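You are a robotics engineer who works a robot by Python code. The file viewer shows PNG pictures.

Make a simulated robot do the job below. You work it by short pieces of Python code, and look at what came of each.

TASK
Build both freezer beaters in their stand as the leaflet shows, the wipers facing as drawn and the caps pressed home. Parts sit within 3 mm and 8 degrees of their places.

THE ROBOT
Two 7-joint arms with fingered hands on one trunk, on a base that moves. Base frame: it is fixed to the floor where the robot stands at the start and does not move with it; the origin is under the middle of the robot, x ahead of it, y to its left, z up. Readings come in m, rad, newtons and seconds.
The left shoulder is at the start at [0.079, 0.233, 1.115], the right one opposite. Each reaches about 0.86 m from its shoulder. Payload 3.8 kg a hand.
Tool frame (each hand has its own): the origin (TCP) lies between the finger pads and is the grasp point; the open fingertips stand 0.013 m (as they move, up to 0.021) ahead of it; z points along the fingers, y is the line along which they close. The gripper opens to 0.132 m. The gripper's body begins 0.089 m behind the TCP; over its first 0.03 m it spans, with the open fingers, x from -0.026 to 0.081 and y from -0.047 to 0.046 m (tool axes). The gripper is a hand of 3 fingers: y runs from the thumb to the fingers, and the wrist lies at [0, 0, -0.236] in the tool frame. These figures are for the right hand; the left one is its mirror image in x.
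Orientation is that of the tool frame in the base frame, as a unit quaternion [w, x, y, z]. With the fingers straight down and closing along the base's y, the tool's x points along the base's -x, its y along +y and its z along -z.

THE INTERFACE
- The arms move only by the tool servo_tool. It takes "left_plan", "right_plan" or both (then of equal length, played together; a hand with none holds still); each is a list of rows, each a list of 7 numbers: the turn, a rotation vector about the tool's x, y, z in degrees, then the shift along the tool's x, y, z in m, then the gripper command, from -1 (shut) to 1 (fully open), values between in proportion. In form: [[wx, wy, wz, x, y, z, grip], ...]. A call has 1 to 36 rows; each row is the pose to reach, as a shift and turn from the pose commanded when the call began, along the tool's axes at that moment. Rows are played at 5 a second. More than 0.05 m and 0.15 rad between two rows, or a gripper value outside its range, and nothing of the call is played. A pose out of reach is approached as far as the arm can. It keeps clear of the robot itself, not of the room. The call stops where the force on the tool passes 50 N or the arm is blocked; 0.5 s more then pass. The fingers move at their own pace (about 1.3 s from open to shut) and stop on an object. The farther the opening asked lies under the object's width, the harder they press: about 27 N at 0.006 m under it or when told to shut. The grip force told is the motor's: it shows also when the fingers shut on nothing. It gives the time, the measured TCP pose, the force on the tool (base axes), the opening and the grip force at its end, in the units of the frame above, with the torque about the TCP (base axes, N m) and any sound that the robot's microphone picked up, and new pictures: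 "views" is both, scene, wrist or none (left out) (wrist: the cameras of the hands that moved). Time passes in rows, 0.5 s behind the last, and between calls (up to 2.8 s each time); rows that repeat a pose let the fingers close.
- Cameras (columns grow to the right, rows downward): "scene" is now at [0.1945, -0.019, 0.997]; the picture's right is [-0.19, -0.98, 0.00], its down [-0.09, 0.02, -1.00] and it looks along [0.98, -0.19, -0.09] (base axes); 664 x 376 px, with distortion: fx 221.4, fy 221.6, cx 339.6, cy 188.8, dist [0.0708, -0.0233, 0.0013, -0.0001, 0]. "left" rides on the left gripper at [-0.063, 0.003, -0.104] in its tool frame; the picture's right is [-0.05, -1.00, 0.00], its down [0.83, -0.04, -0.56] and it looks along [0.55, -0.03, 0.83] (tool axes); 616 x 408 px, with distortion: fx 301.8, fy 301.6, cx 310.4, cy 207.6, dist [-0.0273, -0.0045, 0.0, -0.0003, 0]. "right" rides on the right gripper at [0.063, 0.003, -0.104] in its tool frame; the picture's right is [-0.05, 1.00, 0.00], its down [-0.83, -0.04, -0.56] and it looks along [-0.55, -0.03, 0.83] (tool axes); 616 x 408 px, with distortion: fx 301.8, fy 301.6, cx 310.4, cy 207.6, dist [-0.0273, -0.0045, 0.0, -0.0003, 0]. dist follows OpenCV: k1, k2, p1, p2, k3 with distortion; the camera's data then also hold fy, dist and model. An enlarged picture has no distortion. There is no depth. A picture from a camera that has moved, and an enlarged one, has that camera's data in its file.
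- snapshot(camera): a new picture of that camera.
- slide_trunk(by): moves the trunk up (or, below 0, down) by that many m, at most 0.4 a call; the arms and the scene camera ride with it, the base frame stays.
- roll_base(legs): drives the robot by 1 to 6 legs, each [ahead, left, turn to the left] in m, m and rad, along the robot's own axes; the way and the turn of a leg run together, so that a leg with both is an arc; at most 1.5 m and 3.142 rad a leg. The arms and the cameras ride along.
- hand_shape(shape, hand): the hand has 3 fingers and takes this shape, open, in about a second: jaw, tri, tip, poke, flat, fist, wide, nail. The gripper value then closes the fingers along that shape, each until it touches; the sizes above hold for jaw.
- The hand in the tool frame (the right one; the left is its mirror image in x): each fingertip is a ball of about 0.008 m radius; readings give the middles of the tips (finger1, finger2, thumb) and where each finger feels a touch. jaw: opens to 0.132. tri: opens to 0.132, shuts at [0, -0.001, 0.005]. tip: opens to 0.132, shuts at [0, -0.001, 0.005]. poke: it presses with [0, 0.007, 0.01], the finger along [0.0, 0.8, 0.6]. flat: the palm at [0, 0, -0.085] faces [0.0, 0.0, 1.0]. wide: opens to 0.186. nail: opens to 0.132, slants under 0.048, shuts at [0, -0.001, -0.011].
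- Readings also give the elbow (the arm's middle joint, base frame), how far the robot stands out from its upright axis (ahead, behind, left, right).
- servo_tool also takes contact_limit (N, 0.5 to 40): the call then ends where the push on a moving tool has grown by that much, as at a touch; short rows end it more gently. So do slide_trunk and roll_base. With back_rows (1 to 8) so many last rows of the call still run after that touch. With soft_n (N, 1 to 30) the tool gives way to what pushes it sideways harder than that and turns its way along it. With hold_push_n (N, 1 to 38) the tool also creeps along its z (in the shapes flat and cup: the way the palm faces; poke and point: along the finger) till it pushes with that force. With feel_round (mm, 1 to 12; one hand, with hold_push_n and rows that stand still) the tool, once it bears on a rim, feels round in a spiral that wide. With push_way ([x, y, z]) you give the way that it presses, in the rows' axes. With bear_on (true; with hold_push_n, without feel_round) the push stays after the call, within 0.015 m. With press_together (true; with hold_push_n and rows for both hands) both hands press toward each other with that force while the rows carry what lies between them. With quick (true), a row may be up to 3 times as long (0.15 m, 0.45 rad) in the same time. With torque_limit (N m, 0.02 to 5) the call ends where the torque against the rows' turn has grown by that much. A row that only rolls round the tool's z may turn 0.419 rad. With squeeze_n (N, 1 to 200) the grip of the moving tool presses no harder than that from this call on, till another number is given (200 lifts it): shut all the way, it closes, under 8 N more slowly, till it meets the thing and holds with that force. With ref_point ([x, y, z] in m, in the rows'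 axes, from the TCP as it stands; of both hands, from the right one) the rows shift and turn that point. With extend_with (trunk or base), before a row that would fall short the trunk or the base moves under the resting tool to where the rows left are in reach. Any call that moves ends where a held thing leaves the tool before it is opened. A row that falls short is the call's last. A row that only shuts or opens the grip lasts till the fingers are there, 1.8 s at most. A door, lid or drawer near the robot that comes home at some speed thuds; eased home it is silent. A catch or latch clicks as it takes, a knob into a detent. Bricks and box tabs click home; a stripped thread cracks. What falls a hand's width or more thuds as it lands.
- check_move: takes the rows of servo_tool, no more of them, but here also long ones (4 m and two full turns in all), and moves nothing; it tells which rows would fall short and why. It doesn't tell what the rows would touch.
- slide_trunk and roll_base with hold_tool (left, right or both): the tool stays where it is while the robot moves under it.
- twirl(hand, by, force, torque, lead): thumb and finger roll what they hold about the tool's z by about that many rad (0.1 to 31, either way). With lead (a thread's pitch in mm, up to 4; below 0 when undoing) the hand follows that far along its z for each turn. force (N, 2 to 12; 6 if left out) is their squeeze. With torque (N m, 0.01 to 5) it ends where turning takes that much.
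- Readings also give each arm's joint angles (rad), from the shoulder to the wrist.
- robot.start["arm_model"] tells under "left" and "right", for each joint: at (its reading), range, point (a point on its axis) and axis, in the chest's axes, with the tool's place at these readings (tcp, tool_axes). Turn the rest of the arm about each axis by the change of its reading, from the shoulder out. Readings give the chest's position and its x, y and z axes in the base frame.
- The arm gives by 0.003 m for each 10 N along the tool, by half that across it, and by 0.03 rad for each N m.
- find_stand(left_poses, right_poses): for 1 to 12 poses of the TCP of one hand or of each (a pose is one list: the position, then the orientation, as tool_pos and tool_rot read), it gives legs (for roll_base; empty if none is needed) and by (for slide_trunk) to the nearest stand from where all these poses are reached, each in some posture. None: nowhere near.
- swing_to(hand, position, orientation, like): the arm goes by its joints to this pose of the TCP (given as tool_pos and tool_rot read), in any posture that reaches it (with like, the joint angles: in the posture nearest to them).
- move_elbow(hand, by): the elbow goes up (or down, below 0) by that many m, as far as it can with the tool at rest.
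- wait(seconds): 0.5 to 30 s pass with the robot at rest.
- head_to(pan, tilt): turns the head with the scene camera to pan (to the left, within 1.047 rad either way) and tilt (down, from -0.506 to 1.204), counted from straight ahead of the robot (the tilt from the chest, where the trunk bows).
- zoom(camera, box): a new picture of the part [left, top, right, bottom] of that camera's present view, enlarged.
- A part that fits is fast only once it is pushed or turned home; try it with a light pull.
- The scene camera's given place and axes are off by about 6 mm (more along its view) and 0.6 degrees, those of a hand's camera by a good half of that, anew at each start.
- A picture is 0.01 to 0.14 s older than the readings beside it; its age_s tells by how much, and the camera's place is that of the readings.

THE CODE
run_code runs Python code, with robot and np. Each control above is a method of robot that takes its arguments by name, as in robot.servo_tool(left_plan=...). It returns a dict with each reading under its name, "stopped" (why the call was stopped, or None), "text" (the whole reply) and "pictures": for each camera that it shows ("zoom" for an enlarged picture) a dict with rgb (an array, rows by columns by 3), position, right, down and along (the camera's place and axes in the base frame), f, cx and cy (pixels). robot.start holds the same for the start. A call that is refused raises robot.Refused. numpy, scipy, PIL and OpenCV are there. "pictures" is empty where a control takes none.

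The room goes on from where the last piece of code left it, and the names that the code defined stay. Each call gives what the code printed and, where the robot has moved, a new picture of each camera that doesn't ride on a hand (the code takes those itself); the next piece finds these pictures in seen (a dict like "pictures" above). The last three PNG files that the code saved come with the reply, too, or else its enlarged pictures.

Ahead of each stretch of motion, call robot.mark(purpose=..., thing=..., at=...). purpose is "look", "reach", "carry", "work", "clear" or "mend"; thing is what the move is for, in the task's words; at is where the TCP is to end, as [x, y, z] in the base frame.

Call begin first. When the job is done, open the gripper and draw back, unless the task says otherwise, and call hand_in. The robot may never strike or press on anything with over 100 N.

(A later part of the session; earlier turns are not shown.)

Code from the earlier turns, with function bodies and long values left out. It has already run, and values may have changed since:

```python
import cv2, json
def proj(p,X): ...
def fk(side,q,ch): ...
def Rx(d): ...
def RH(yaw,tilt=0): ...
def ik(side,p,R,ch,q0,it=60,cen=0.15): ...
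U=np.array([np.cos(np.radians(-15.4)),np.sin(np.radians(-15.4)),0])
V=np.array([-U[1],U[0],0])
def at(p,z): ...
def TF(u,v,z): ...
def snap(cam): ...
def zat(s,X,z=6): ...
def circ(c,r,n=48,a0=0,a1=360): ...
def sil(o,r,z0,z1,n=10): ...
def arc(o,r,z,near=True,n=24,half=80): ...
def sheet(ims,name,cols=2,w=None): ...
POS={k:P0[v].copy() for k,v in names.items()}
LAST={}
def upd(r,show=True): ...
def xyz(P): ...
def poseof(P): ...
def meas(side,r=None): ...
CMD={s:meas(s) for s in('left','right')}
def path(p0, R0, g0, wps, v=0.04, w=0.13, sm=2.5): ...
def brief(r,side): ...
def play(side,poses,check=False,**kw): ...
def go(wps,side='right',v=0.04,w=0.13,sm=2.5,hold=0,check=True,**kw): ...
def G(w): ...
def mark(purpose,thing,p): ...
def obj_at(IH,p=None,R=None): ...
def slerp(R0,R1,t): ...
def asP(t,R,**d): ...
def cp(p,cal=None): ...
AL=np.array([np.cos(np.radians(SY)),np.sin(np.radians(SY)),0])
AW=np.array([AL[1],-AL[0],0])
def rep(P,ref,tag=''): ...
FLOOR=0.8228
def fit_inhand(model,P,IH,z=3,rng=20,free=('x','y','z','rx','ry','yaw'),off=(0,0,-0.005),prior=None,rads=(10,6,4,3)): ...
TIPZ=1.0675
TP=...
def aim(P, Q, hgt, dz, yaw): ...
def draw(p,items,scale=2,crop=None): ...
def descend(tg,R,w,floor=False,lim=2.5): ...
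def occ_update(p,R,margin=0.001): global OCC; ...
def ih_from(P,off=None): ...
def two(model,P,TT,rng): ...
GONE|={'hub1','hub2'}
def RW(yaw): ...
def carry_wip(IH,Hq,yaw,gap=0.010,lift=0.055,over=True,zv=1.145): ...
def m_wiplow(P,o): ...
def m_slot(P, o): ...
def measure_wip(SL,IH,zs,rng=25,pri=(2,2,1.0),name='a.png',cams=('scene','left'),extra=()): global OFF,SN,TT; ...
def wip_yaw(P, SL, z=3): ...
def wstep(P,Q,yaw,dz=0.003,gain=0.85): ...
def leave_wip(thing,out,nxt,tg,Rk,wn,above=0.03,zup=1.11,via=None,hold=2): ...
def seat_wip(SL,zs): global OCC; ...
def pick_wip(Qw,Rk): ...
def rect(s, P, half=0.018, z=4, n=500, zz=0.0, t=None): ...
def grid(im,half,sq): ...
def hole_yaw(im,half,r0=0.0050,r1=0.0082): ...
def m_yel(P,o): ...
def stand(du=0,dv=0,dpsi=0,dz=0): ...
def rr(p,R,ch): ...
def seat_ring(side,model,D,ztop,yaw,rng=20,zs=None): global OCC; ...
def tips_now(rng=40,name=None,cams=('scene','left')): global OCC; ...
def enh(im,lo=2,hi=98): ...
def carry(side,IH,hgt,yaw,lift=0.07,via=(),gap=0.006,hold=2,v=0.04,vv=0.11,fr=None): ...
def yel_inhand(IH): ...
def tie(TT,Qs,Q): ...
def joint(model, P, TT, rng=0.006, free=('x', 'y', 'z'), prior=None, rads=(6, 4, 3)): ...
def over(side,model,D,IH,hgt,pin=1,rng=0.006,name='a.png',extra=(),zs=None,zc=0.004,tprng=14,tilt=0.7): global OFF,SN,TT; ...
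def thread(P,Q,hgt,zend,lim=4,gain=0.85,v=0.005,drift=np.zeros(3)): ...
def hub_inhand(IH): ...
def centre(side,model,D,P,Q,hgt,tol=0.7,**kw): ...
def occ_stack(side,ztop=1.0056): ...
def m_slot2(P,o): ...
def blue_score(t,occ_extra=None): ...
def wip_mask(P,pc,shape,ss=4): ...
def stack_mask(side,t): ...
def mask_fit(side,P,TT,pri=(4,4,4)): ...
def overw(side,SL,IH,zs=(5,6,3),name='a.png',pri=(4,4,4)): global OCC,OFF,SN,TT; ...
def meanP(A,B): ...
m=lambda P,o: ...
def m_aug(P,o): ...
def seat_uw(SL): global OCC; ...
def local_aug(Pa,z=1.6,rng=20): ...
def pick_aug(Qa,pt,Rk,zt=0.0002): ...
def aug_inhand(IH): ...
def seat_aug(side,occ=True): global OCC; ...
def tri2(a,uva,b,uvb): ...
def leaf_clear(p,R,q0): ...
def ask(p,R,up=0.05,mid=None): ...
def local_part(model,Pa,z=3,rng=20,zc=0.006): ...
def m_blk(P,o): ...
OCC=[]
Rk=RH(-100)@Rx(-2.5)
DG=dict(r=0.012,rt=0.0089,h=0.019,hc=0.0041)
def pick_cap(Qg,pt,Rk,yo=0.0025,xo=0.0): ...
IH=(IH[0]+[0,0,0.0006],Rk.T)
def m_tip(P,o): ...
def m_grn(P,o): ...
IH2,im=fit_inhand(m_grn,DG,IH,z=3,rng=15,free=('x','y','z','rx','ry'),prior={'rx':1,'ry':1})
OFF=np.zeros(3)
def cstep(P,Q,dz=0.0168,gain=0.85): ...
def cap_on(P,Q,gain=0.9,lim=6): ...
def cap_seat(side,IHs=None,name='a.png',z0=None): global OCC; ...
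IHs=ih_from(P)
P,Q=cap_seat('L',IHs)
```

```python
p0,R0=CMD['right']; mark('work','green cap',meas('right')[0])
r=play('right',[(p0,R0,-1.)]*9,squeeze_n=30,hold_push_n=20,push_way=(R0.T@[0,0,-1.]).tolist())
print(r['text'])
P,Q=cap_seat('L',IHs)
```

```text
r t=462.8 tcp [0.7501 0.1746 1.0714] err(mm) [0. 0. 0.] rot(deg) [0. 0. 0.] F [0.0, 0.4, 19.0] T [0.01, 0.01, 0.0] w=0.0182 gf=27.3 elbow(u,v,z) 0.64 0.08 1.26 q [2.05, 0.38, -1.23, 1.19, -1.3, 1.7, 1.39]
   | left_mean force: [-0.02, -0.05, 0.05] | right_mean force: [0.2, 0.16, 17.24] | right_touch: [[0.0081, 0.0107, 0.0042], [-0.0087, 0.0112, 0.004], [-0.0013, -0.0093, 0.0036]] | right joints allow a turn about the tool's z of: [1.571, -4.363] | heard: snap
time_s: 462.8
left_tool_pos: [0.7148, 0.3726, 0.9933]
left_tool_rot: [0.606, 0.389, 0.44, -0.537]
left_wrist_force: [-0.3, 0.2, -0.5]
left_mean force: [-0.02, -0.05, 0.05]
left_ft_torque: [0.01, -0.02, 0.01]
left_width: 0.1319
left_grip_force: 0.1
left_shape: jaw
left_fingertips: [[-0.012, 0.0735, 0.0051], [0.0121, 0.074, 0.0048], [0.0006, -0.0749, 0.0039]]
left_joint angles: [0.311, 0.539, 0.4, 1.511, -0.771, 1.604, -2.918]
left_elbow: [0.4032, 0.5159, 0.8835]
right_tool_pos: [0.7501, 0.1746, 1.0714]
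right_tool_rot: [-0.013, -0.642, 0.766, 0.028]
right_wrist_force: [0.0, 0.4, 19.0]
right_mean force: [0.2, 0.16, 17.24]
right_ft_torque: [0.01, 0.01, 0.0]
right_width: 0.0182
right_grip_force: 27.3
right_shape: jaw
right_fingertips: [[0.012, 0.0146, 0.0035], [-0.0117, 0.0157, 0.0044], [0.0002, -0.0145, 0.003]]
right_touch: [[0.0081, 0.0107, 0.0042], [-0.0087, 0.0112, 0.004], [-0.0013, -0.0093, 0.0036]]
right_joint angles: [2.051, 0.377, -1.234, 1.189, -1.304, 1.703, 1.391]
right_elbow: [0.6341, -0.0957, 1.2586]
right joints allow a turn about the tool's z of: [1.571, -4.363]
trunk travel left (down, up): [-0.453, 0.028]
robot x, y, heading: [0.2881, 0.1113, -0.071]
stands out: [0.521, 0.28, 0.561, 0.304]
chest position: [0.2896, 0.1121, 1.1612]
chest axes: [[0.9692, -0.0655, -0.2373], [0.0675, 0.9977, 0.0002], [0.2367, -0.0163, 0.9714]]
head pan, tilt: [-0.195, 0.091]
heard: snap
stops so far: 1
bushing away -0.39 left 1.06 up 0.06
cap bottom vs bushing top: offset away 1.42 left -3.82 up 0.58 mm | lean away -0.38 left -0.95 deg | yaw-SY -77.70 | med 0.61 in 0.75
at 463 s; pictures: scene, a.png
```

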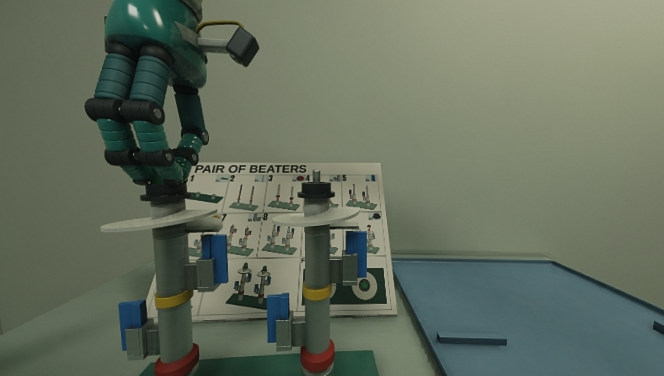

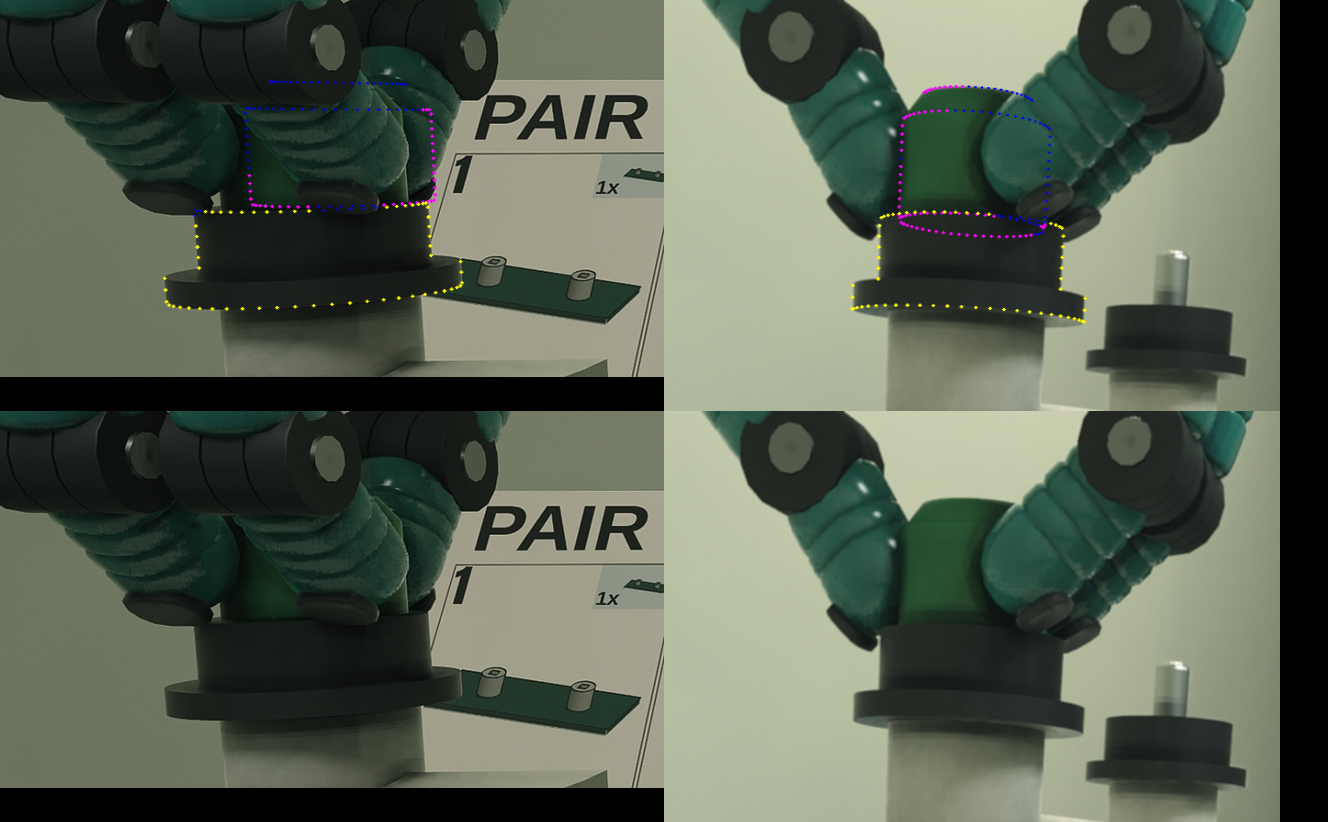

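```python
CMD['right']=(CMD['right'][0],R0); p0=CMD['right'][0]
r=play('right',[(p0+[0,0,z],R0,-1.) for z in(0.0008,0.0015,0.0018,0.0018,0.0018)])
P,Q=cap_seat('L',None)
```

```text
r t=463.8 tcp [0.7498 0.1752 1.0691] err(mm) [-0.3  0.6 -4.1] rot(deg) [ 0.2   0.15 -0.09] F [0.5, 0.2, 16.5] T [0.03, 0.06, 0.0] w=0.0181 gf=26.9 elbow(u,v,z) 0.64 0.07 1.26 q [2.05, 0.38, -1.23, 1.19, -1.3, 1.7, 1.39]
   | left_mean force: [0.31, 0.25, 0.49] | right_mean force: [0.1, -0.29, 17.78] | right_touch: [[0.0077, 0.0111, 0.0041], [-0.0081, 0.0124, 0.0042], [-0.0009, -0.0085, 0.0027]] | right joints allow a turn about the tool's z of: [1.571, -4.363]
bushing away -0.37 left 0.46 up -0.08
cap bottom vs bushing top: offset away 1.85 left 0.72 up 0.19 mm | lean away -0.85 left -0.25 deg | yaw-SY -77.60 | med 0.64 in 0.68
at 464 s; pictures: scene, a.png
```

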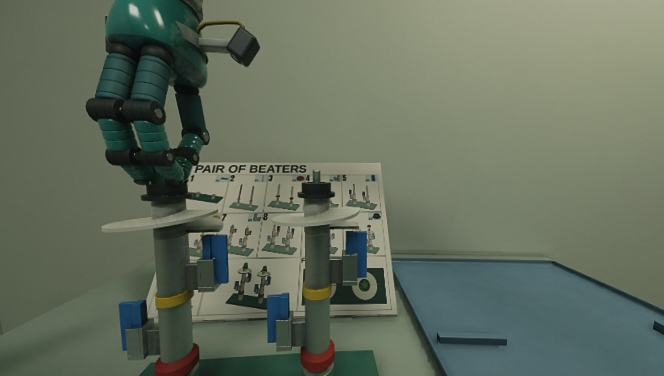

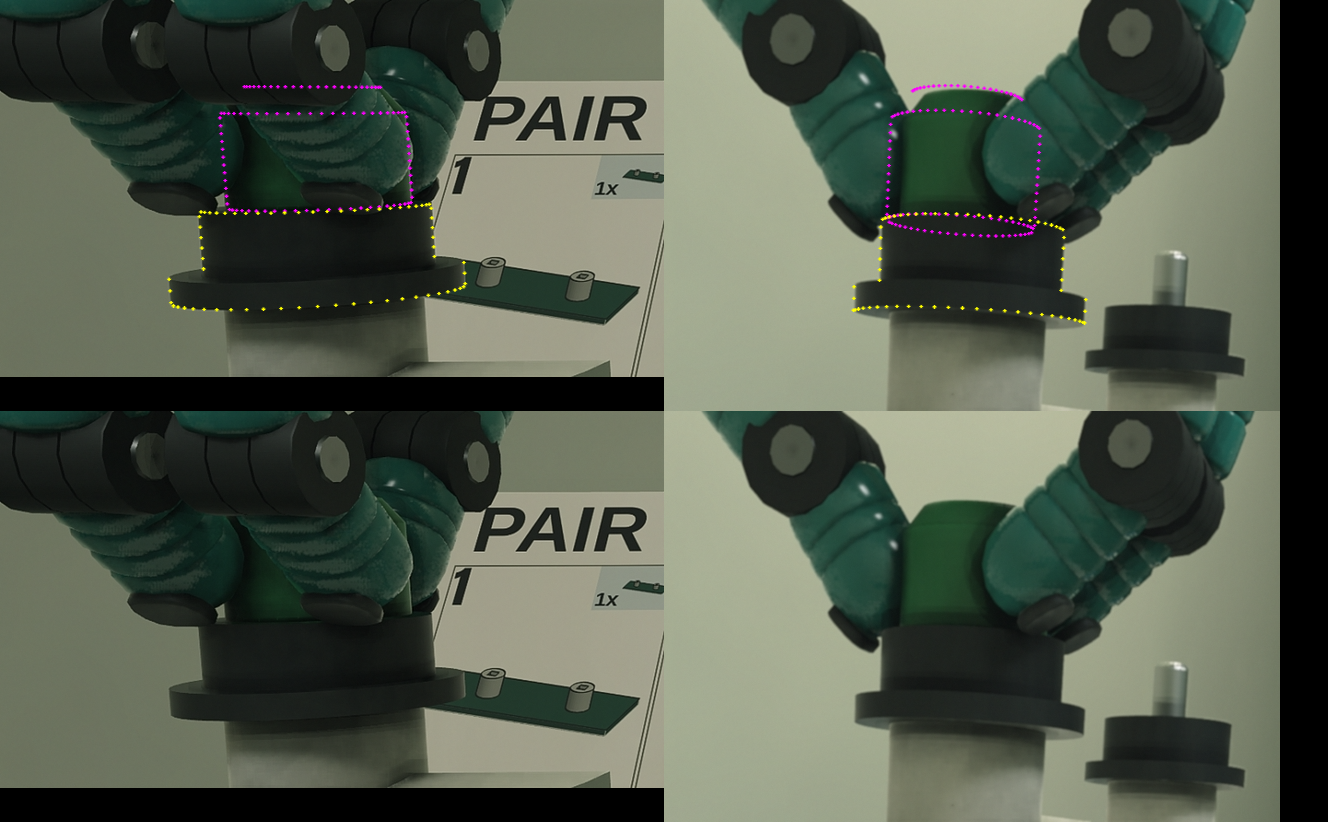

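```python
p0=CMD['right'][0]
r=play('right',[(p0+[0,0,z],R0,-1.) for z in(0.002,0.004,0.006,0.0072,0.0078,0.0078,0.0078)])
print(r['right_mean force'])
t=zat(snap('left'),at(POS['sockL'],1.058),6); t2=zat(snap('scene'),at(POS['sockL'],0.9),3); sheet([t['rgb'],t2['rgb']],'a.png',2)
```

```text
r t=465.3 tcp [0.7518 0.174  1.0729] err(mm) [ 1.7 -0.6 -8.1] rot(deg) [ 0.12  0.24 -0.09] F [-0.3, 0.4, 4.0] T [0.03, 0.04, -0.04] w=0.0176 gf=27.2 elbow(u,v,z) 0.63 0.08 1.26 q [2.06, 0.38, -1.23, 1.18, -1.3, 1.71, 1.39]
   | left_mean force: [0.36, -0.11, 0.04] | right_mean force: [-0.2, 0.29, 4.3] | right_touch: [[0.0081, 0.0103, 0.0034], [-0.0085, 0.0124, 0.0033], [-0.0005, -0.0098, 0.0035]] | right joints allow a turn about the tool's z of: [2.269, -4.363]
[-0.2, 0.29, 4.3]
at 465 s; pictures: scene, a.png
```

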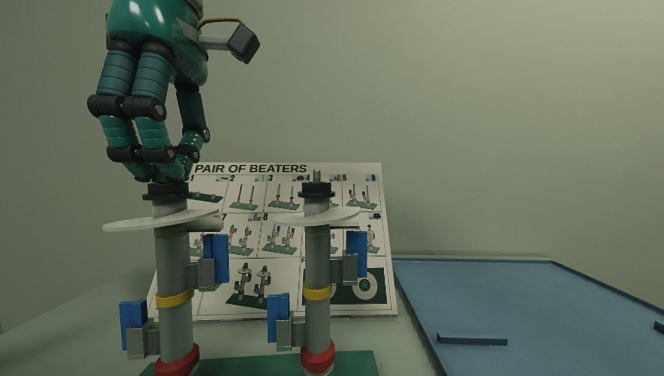

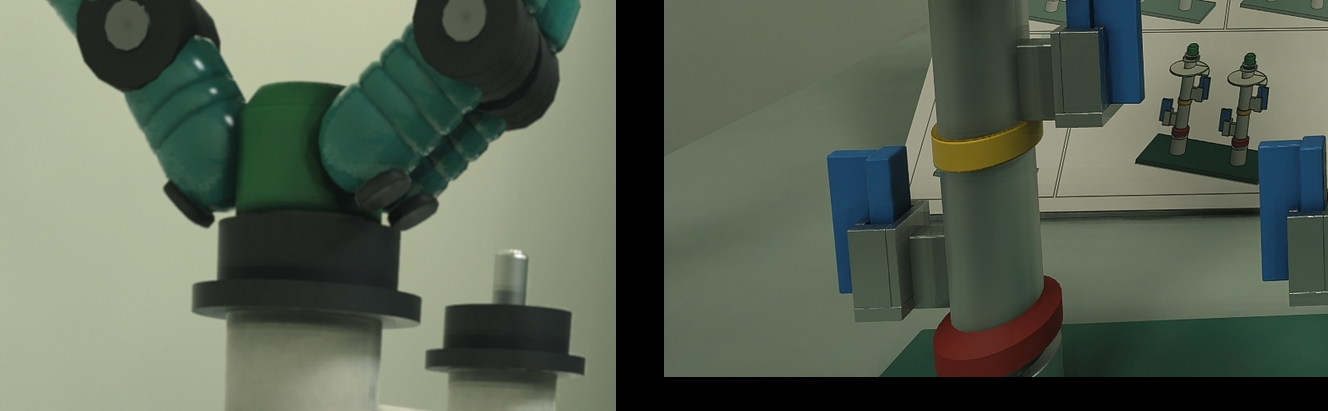

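```python
p0=CMD['right'][0]
r=play('right',[(p0+[0,0,z],R0,-1.) for z in(0.0018,0.0034,0.0042,0.0042,0.0042)])
print(r['right_mean force'])
t=zat(snap('left'),at(POS['sockL'],1.058),6); t2=zat(snap('scene'),at(POS['sockL'],1.058),6); sheet([t['rgb'],t2['rgb']],'a.png',2)
```

```text
r t=466.4 tcp [0.7496 0.1746 1.074 ] err(mm) [ -0.5   0.  -11.2] rot(deg) [0.04 0.16 0.  ] F [-0.8, 0.2, -2.6] T [0.02, 0.06, 0.02] w=0.0176 gf=27.4 elbow(u,v,z) 0.63 0.07 1.26 q [2.06, 0.38, -1.23, 1.18, -1.3, 1.72, 1.39]
   | left_mean force: [0.03, -0.33, -1.13] | right_mean force: [0.15, -0.14, -3.05] | right_touch: [[0.0087, 0.0113, 0.0043], [-0.0083, 0.0115, 0.0049], [-0.0012, -0.0085, 0.0028]] | right joints allow a turn about the tool's z of: [2.269, -4.363]
[0.15, -0.14, -3.05]
at 466 s; pictures: scene, a.png
```

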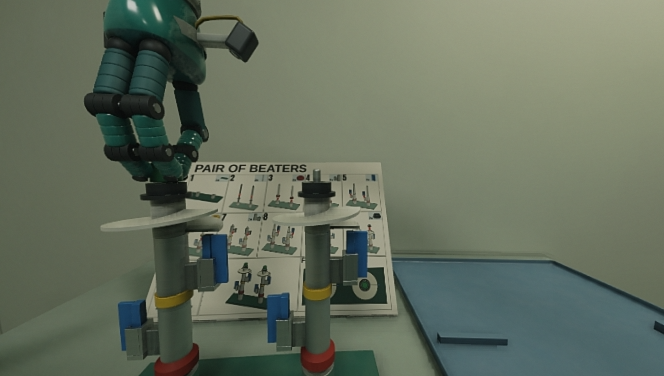

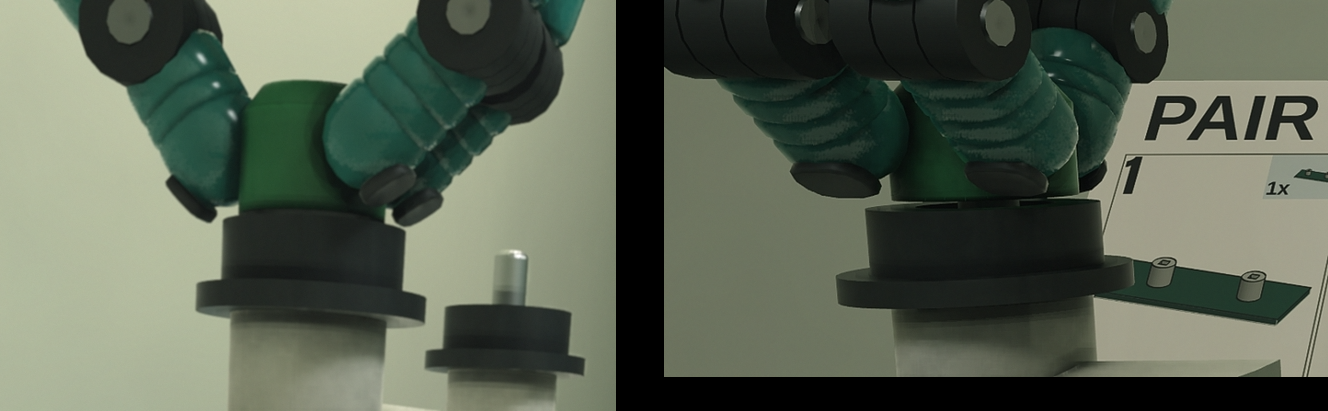

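```python
p0=CMD['right'][0]; mark('clear','green cap',at(POS['sockL'],1.11))
r=play('right',[(p0-[0,0,0.0015],R0,-1.),(p0-[0,0,0.0015],R0,G(0.036)),(p0-[0,0,0.0015],R0,G(0.036))])
CMD['right']=(meas('right')[0],R0); OFF=np.zeros(3)
P,Q=cap_seat('L',None,z0=1.0748)
```

```text
r t=467.9 tcp [0.7496 0.1747 1.0742] err(mm) [-0.5  0.1 -9.5] rot(deg) [0.04 0.16 0.  ] F [-0.6, -0.2, 0.0] T [-0.02, 0.03, 0.01] w=0.0374 gf=0.2 elbow(u,v,z) 0.63 0.07 1.26 q [2.06, 0.38, -1.23, 1.18, -1.3, 1.71, 1.39]
   | left_mean force: [-0.08, -0.2, 0.52] | right_mean force: [0.14, 0.27, 0.54] | right joints allow a turn about the tool's z of: [2.269, -4.363]
bushing away -0.31 left -0.51 up 0.11
cap bottom vs bushing top: offset away 0.57 left 0.03 up 1.06 mm | lean away 0.02 left 0.73 deg | yaw-SY -77.60 | med 0.44 in 0.67
at 468 s; pictures: scene, a.png
```

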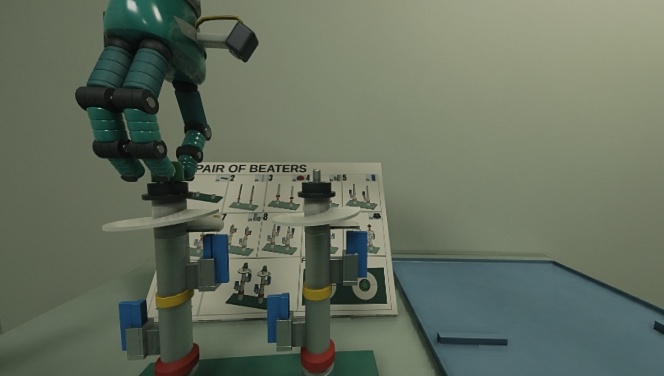

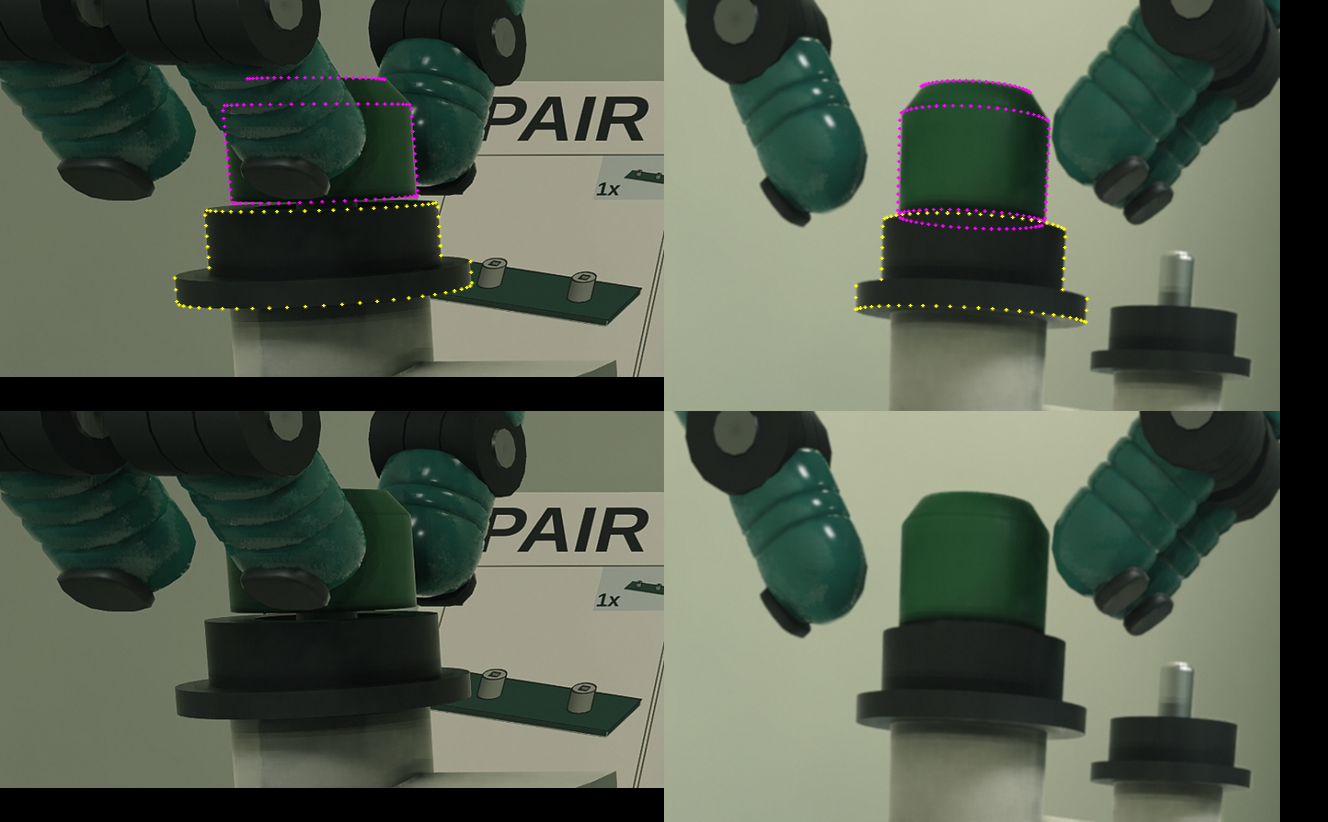

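```python
chN=(np.array(LAST['chest position']),np.array(LAST['chest axes']).T); q=np.array(LAST['right_joint angles']); print(fk('right',q,chN)[2][:2])
OCC=[]
for y,tl,rx in((0,0,-2.5),(0,2,-2.5),(0,-2,-2.5),(-3,-2,-2.5),(0,-3,-2.5),(170,0,-2.5)):
    R=RH(y,tl)@Rx(rx); w=-R[:,2]*0.236; o=[ik('right',at(POS['grn1'],z),R,chN,np.array([1.6,1.7,-1.6,2.3,-1.6,1.2,-0.9 if y<100 else 2.2]))[:3] for z in(0.838,0.868)]
    print(y,tl,'wrist',w[:2].round(3),[(round(e,4),round(m,2)) for _,e,m in o],o[0][0].round(2))
    if y<100: print('   ',ask(at(POS['grn1'],0.838),R,up=0.028)[:200])
```

```text
[[ 0.2987 -0.0621  1.1566]
 [ 0.3189 -0.1238  1.1802]]
0 0 wrist [-0.    0.01] [(np.float64(0.0), np.float64(0.01)), (np.float64(0.0115), np.float64(0.0))] [ 1.27  1.52 -1.42  2.5  -1.9   1.26 -0.3 ]
    every row is in reach
0 2 wrist [-0.008  0.01 ] [(np.float64(0.008), np.float64(0.0)), (np.float64(0.0247), np.float64(0.0))] [ 1.24  1.54 -1.4   2.51 -1.95  1.26 -0.27]
    right hand would fall short: row 2 (row 2: joint 4, 6 at its end (1 is at the shoulder); short by 0.012 m and 0.035 rad; another posture of the arm reaches the last pose; with extend_with the robot lo
0 -2 wrist [0.008 0.01 ] [(np.float64(0.0), np.float64(0.04)), (np.float64(0.0), np.float64(0.0))] [ 1.3   1.51 -1.44  2.48 -1.85  1.27 -0.32]
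    every row is in reach
-3 -2 wrist [0.009 0.01 ] [(np.float64(0.0), np.float64(0.04)), (np.float64(0.0), np.float64(0.01))] [ 1.3   1.51 -1.44  2.47 -1.85  1.27 -0.28]
    every row is in reach
0 -3 wrist [0.012 0.01 ] [(np.float64(0.0), np.float64(0.05)), (np.float64(0.0), np.float64(0.02))] [ 1.32  1.51 -1.45  2.46 -1.83  1.27 -0.34]
    every row is in reach
170 0 wrist [-0.002 -0.01 ] [(np.float64(0.0), np.float64(0.03)), (np.float64(0.0048), np.float64(0.0))] [ 0.95  1.56 -1.06  2.49 -1.86  1.25  2.89]
at 468 s; pictures: scene
```

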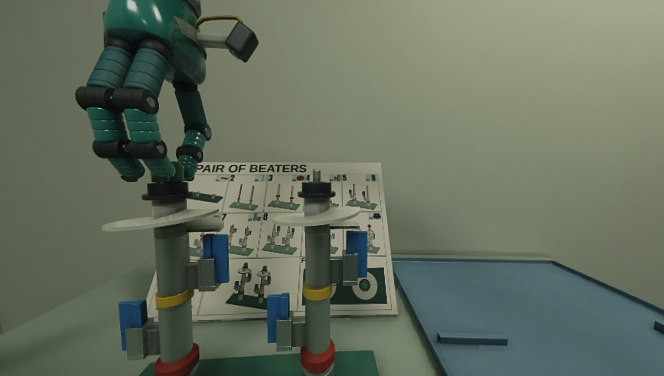

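```python
Rk=RH(0,-3)@Rx(-2.5); Pg=dict(x=POS['grn1'][0],y=POS['grn1'][1],z=FLOOR+0.019,yaw=0.,rx=0.,ry=0.,**DG); tg=at(xyz(Pg),FLOOR+0.0155)-Rk@np.array([0,0.0025,0])*[1,1,0]
p0,R0=CMD['right']; mark('reach','green cap',tg)
r=go([(at(p0,1.118),R0,G(0.036),0.02),(TF(0.70,0.08,1.11),slerp(R0,Rk,0.5),G(0.034),0.045),(tg+[0.06,0,0.10],Rk,G(0.034),0.045),(tg+[0.003,0,0.026],Rk,G(0.034),0.022)],hold=2)
CL,QL=cap_seat('L',None,z0=1.0754,name='b.png')
Qg,pt,im=local_part(m_grn,Pg); s=snap('right'); pc=cp(s); im2=s['rgb'].copy()
for v in np.arange(-0.10,0.04,0.005):
    u_,v_=proj(pc,TF(0.553,v,FLOOR+0.012))[0]; cv2.circle(im2,(int(u_),int(v_)),1,(255,0,255),-1)
sheet([im,im2],'a.png',2)
```

```text
r t=473.0 tcp [ 0.5487 -0.1805  0.8645] err(mm) [-1.2 -0.2  0.2] rot(deg) [-0.15  0.2  -0.3 ] F [0.2, -0.3, -0.2] T [-0.04, 0.04, 0.0] w=0.0351 gf=0.1 elbow(u,v,z) 0.54 -0.30 1.19 q [1.27, 1.54, -1.27, 2.5, -1.73, 1.36, -0.35]
   | left_mean force: [-0.13, -0.14, 0.26] | right_mean force: [-0.05, 0.41, -0.56] | right joints allow a turn about the tool's z of: [3.316, -2.618]
bushing away -0.31 left -0.58 up 0.10
cap bottom vs bushing top: offset away 0.33 left -0.10 up 1.01 mm | lean away 0.87 left 0.47 deg | yaw-SY -77.60 | med 0.38 in 0.73
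shift mm [-2.7  0.   1.6] in 0.80 in hand [-2.3  3.3 20.7] tool vs cmd [-2.2  1.7 -0.5]
at 473 s; pictures: scene, b.png, a.png
```

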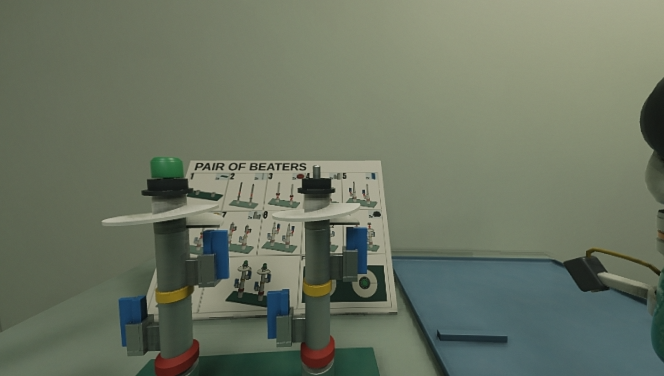

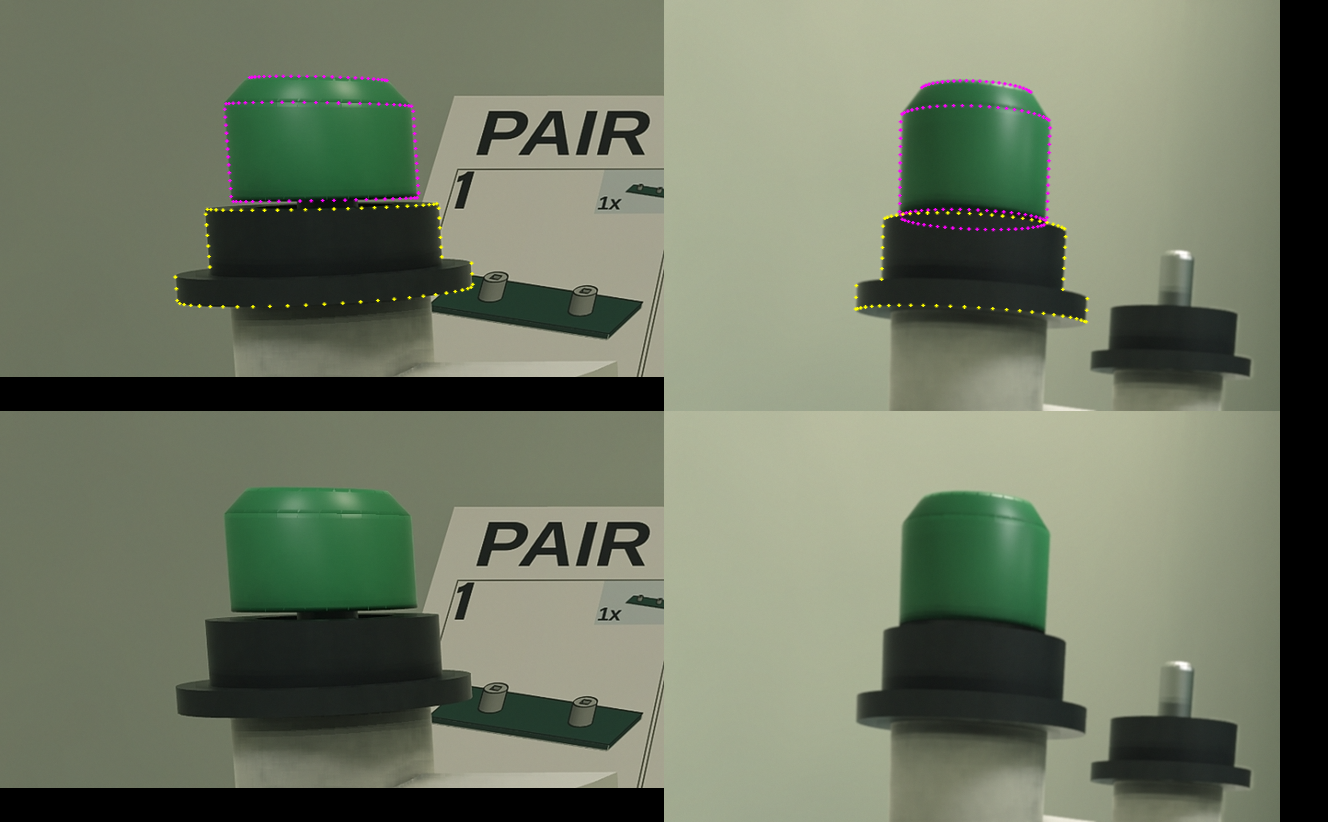

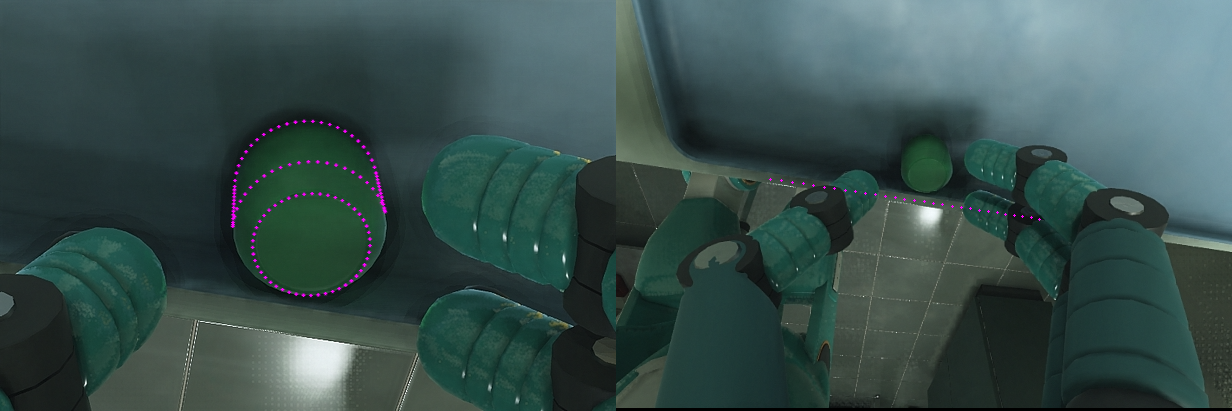

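```python
s=snap('right'); t=zat(s,xyz(Qg)-[0.008,0,0.012],3); pc=cp(t); im=np.clip((t['rgb']/255.)**0.55*300,0,255).astype(np.uint8)
uc,vc=xyz(Qg)@U,xyz(Qg)@V; zf=Qg['z']-0.019; print(uc,vc,zf)
for du,c in((-0.015,(255,0,255)),(-0.020,(255,255,0))):
    for v in np.arange(-0.04,0.04,0.004):
        u_,v_=proj(pc,TF(uc+du,vc+v,zf+0.012))[0]; cv2.circle(im,(int(u_),int(v_)),1,c,-1)
sl=snap('left'); t2=zat(sl,xyz(Qg)-[0.008,0,0.008],6); im2=cv2.resize(t2['rgb'][100:304,154:462],None,fx=2,fy=2,interpolation=cv2.INTER_CUBIC)
sheet([im,im2],'a.png',2)
```

```text
0.5732203208319315 -0.03171716971194446 0.8244390166064098
at 473 s; pictures: a.png
```

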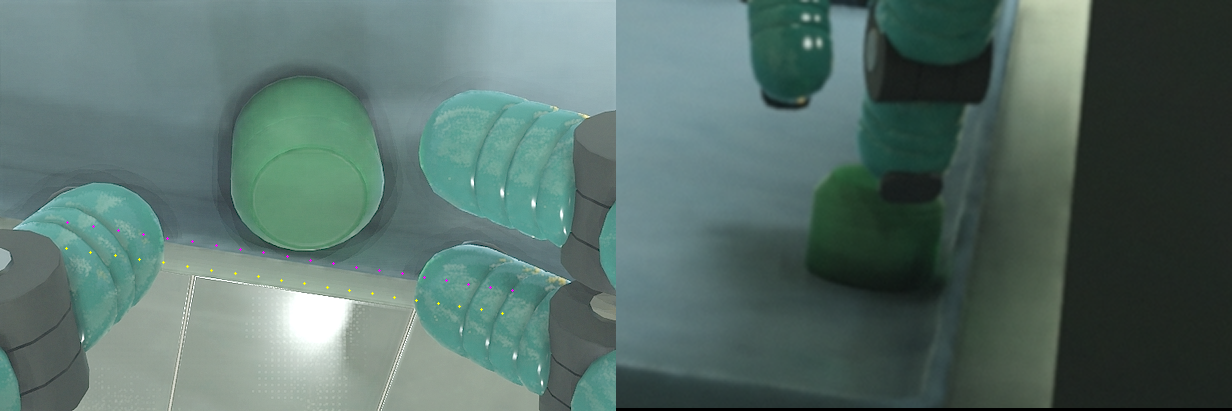

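```python
p0,R0=CMD['right']; tg=p0+(xyz(Qg)-pt)-Rk@np.array([-0.0033,0.001,-0.0045])
r=descend(tg,Rk,0.031,lim=2)
Q2,pt,im0=local_part(m_grn,Qg,rng=12); ih=Rk.T@(xyz(Q2)-pt); print(r['right_fingertips'])
t2=zat(snap('left'),xyz(Qg)-[0.004,0,0.004],6); im2=cv2.resize(t2['rgb'][100:304,154:462],None,fx=2,fy=2,interpolation=cv2.INTER_CUBIC)
sheet([np.clip((im0/255.)**0.6*280,0,255).astype(np.uint8),im2],'a.png',2)
```

```text
r t=474.9 tcp [ 0.5473 -0.1824  0.8397] err(mm) [0. 0. 0.] rot(deg) [0. 0. 0.] F [-0.2, -0.5, 1.1] T [0.01, 0.05, -0.01] w=0.0314 gf=0.0 elbow(u,v,z) 0.54 -0.30 1.17 q [1.25, 1.51, -1.33, 2.48, -1.8, 1.32, -0.34]
   | right_touch: [-, -, [0.005, -0.0271, 0.0136]] | right joints allow a turn about the tool's z of: [3.316, -2.618] | stopped in row 6 (right hand): the force on the tool changed by as much as was asked; the commanded pose now lies on the row's line, as far along as the tool got
shift mm [-0.4 -2.1 -0. ] in 0.83 in hand [-2.8  2.6 -1.9] tool vs cmd [-0.8 -0.1  1.5]
[[0.0123, 0.0234, 0.0046], [-0.0116, 0.0234, 0.0058], [0.0, -0.0247, 0.0038]]
at 475 s; pictures: scene, a.png
```

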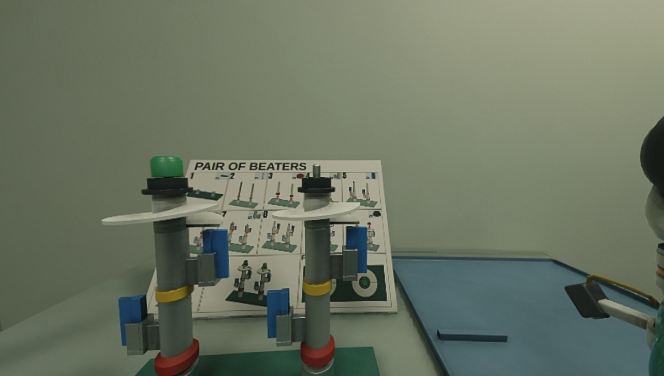

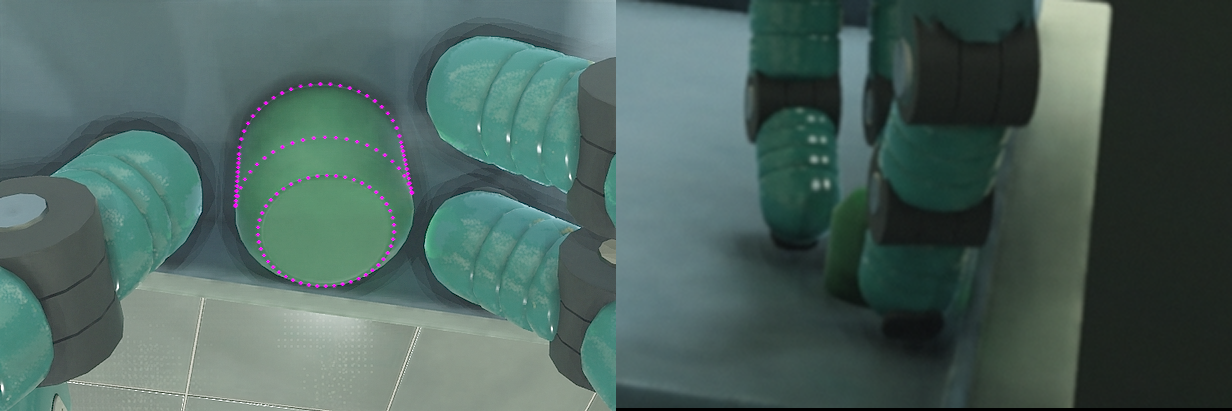

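```python
p0,R0=CMD['right']
r=play('right',[(p0,R0,-1.)]*3,squeeze_n=20); print(r['right_fingertips'])
IH,im=fit_inhand(m_grn,DG,(ih,Rk.T),z=3,rng=25,free=('x','y','z','rx','ry'),prior={'rx':2,'ry':2})
t2=zat(snap('left'),xyz(Qg)-[0.004,0,0.004],6); im2=cv2.resize(t2['rgb'][100:304,154:462],None,fx=2,fy=2,interpolation=cv2.INTER_CUBIC)
sheet([np.clip((im/255.)**0.6*280,0,255).astype(np.uint8),im2],'a.png',2)
```

```text
r t=476.4 tcp [ 0.5464 -0.1825  0.8416] err(mm) [-0.9 -0.1  1.9] rot(deg) [-0.11  0.    0.  ] F [0.3, 0.0, 0.5] T [0.03, -0.02, 0.0] w=0.0159 gf=14.5 elbow(u,v,z) 0.54 -0.30 1.17 q [1.25, 1.51, -1.33, 2.47, -1.8, 1.32, -0.34]
   | left_mean force: [-0.12, -0.23, -0.02] | right_mean force: [-0.07, 0.09, 0.81] | right_touch: [[0.0071, 0.007, 0.0055], [-0.0082, 0.0128, 0.0045], [-0.0015, -0.0096, 0.004]] | right joints allow a turn about the tool's z of: [3.316, -2.618]
[[0.0121, 0.0103, 0.0041], [-0.0124, 0.017, 0.0054], [-0.0002, -0.0161, 0.0032]]
in hand: pos mm [-3.53  2.7  -3.13] change deg [ 0.86 -0.13 -0.05] axis [-2.87  3.36] med 0.28 in 0.75
at 476 s; pictures: scene, a.png
```

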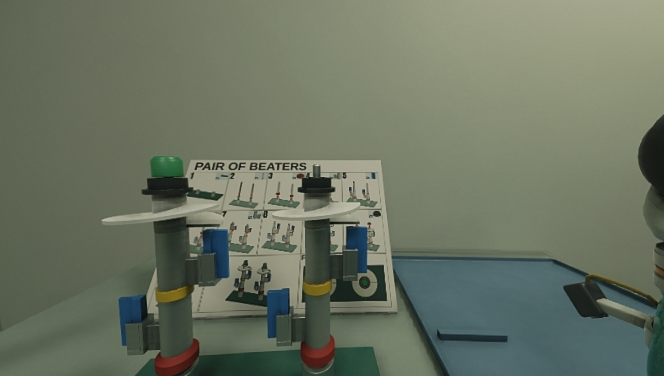

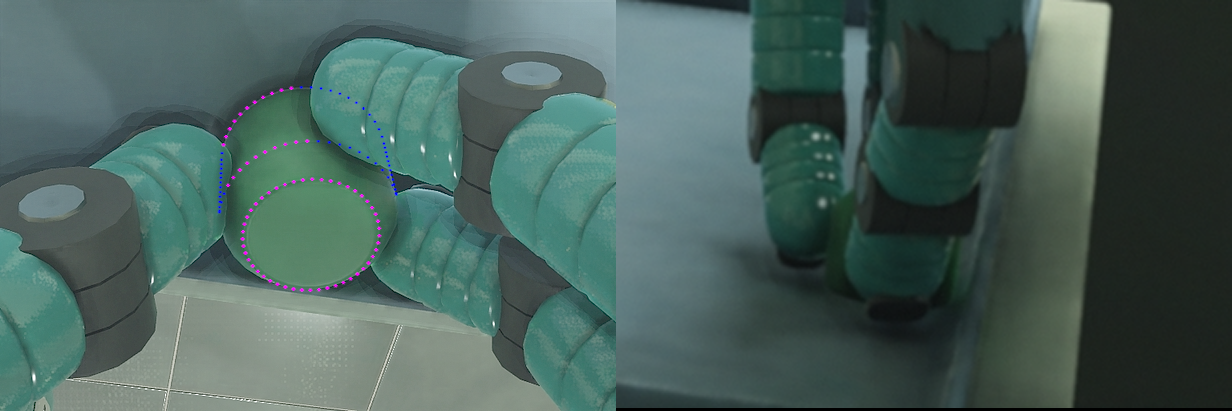

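```python
GONE.add('grn1'); mark('carry','green cap',at(POS['sockR'],TIPZ+0.022)); p0,R0=CMD['right']
r=play('right',[(p0+d,R0,-1) for d in([0.0005,0,0.003],[0.0015,0,0.008],[0.003,0,0.014],[0.006,0,0.020])]); print(r['right_fingertips'])
IH2,im=fit_inhand(m_grn,DG,IH,z=3,rng=20,free=('x','y','z','rx','ry'),prior={'rx':2,'ry':2})
t2=zat(snap('left'),obj_at(IH2)[0]-[0.004,0,0.004],6); im2=cv2.resize(t2['rgb'][100:304,154:462],None,fx=2,fy=2,interpolation=cv2.INTER_CUBIC)
sheet([np.clip((im/255.)**0.6*280,0,255).astype(np.uint8),im2],'a.png',2)
```

```text
r t=477.7 tcp [ 0.5536 -0.1814  0.8611] err(mm) [0.3 1.  1.4] rot(deg) [-0.11  0.    0.  ] F [-0.1, -0.3, 0.6] T [0.0, -0.01, 0.0] w=0.0146 gf=19.8 elbow(u,v,z) 0.54 -0.30 1.19 q [1.29, 1.53, -1.3, 2.48, -1.73, 1.35, -0.36]
   | right_touch: [[0.0066, 0.0074, 0.0057], [-0.0086, 0.0127, 0.0044], [-0.0011, -0.0104, 0.0039]] | right joints allow a turn about the tool's z of: [3.316, -2.618]
[[0.0128, 0.0093, 0.0036], [-0.0124, 0.017, 0.0054], [-0.0002, -0.0161, 0.0032]]
in hand: pos mm [-4.42  3.38 -1.92] change deg [ 2.02  0.54 -0.07] axis [-3.4   5.38] med 0.43 in 0.76
at 478 s; pictures: scene, a.png
```

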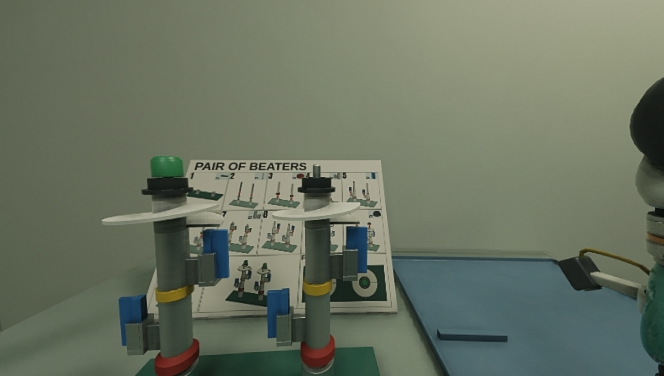

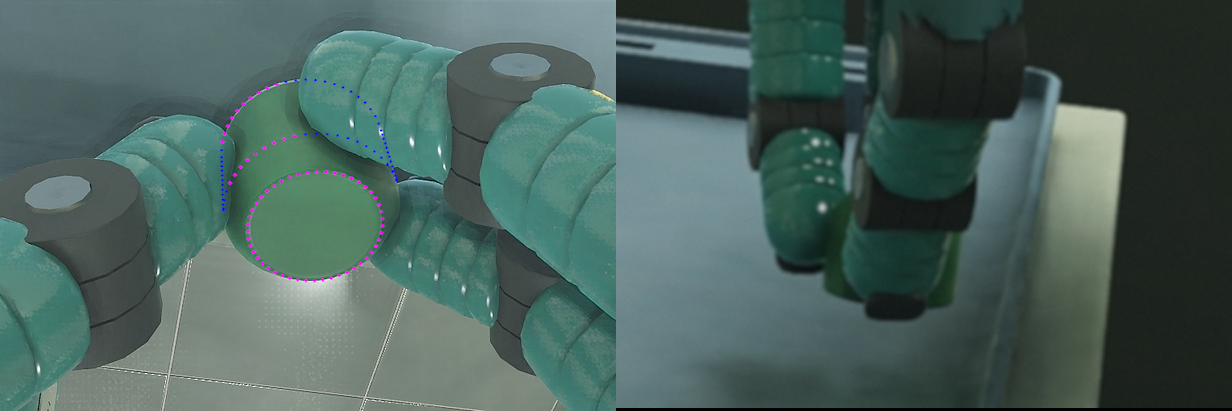

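```python
box=[208,100,408,232]; a0=robot.zoom(camera='right',box=box)['pictures']['zoom']['rgb']
r=upd(robot.wait(seconds=2.0),False); brief(r,'right'); print(r['right_fingertips'])
a1=robot.zoom(camera='right',box=box)['pictures']['zoom']['rgb']
IH3,im=fit_inhand(m_grn,DG,IH2,z=3,rng=10,free=('x','y','z','rx','ry'),prior={'rx':2,'ry':2})
g=lambda a:np.clip((a/255.)**0.6*280,0,255)
sheet([g(a1).astype(np.uint8),np.clip(128+4*(g(a1)-g(a0)),0,255).astype(np.uint8)],'a.png',2)
```

```text
r t=479.7 tcp [ 0.5533 -0.1813  0.8609] err(mm) [0.  1.1 1.2] rot(deg) [-0.11  0.    0.  ] F [-0.6, 0.2, -0.3] T [0.03, -0.01, 0.04] w=0.0146 gf=20.2 elbow(u,v,z) 0.54 -0.30 1.19 q [1.29, 1.53, -1.3, 2.48, -1.73, 1.35, -0.36]
   | left_mean force: [0.01, 0.01, 0.12] | right_mean force: [0.01, -0.02, -0.36] | right_touch: [[0.0068, 0.0073, 0.0045], [-0.0092, 0.0132, 0.005], [-0.0011, -0.0094, 0.0039]]
[[0.0128, 0.0093, 0.0036], [-0.0124, 0.017, 0.0054], [-0.0002, -0.0161, 0.0032]]
in hand: pos mm [-4.55  3.36 -1.87] change deg [ 0.19  0.07 -0.  ] axis [-3.47  5.57] med 0.38 in 0.78
at 480 s; pictures: scene, a.png
```

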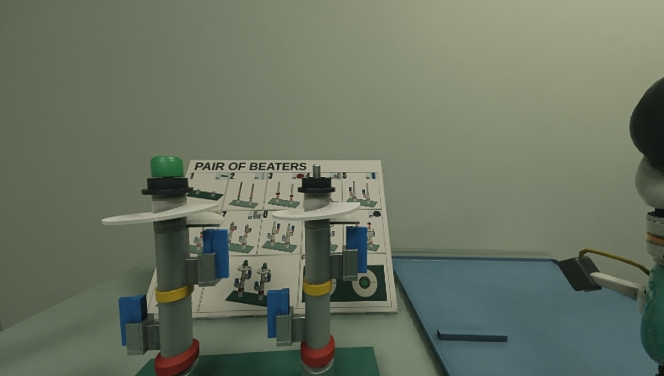

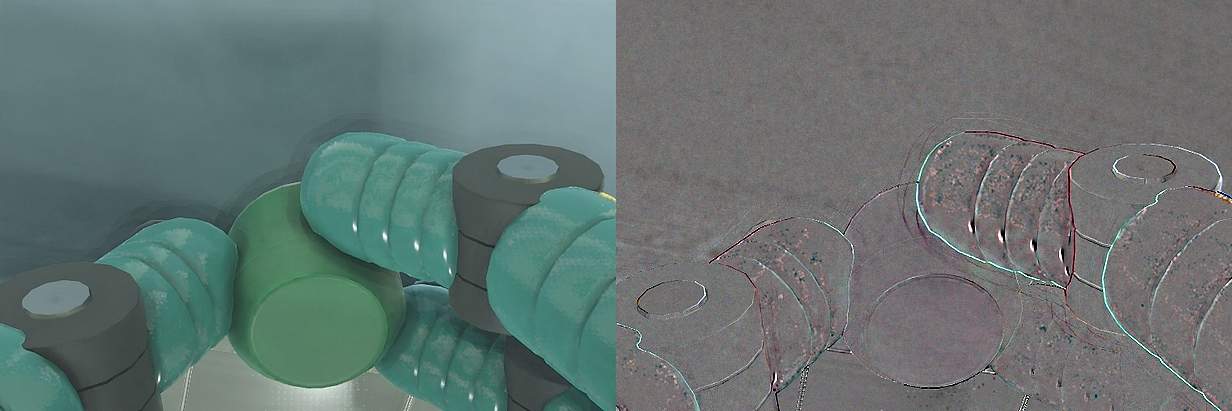

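```python
IH=((IH3[0]+IH[0])/2+[-0.0004,0,0],slerp(IH[1],IH3[1],0.5)); p0,R0=CMD['right']; TP['R'].update(x=POS['sockR'][0],y=POS['sockR'][1],z=1.054)
r=carry('R',IH,0.019,-10.,lift=0,via=[(p0+[0.05,0.0,0.06],0.1)],gap=0.007,vv=0.10)
IH2,im=fit_inhand(m_grn,DG,IH,z=3,rng=15,free=('x','y','z','rx','ry'),prior={'rx':1.5,'ry':1.5})
OFF=np.zeros(3); P,Q=over('R',m_grn,DG,IH2,0.019,zs=(6,6),zc=0.006,extra=[im],tprng=25,tilt=2.0)
```

```text
r t=483.4 tcp [0.7244 0.0413 1.0922] err(mm) [2.2 0.6 1.7] rot(deg) [-0.28  0.15  0.1 ] F [0.4, 1.1, -0.1] T [0.01, -0.04, -0.01] w=0.0147 gf=20.6 elbow(u,v,z) 0.65 -0.04 1.29 q [2.09, 0.76, -1.3, 1.58, -1.18, 1.76, -0.17]
   | left_mean force: [0.19, 0.06, 0.1] | right_mean force: [-0.18, -0.37, -0.22] | right_touch: [[0.0078, 0.0066, 0.0053], [-0.0083, 0.0134, 0.0039], [-0.0016, -0.0095, 0.0046]] | right joints allow a turn about the tool's z of: [3.84, -2.793]
in hand: pos mm [-5.2   3.32  0.08] change deg [ 1.03  0.29 -0.03] axis [-3.46  5.49] med 0.25 in 0.79
tip away 0.19 left -0.30 up 0.05 | side views tilt it -2.4 1.3 | hand off [2.  1.1 2.3]
bottom vs shoulder: offset away 0.37 left 0.75 up 20.29 mm | lean away 0.96 left 1.46 deg | yaw-SY -87.61 | med 0.42 in 0.83
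at 483 s; pictures: scene, a.png
```

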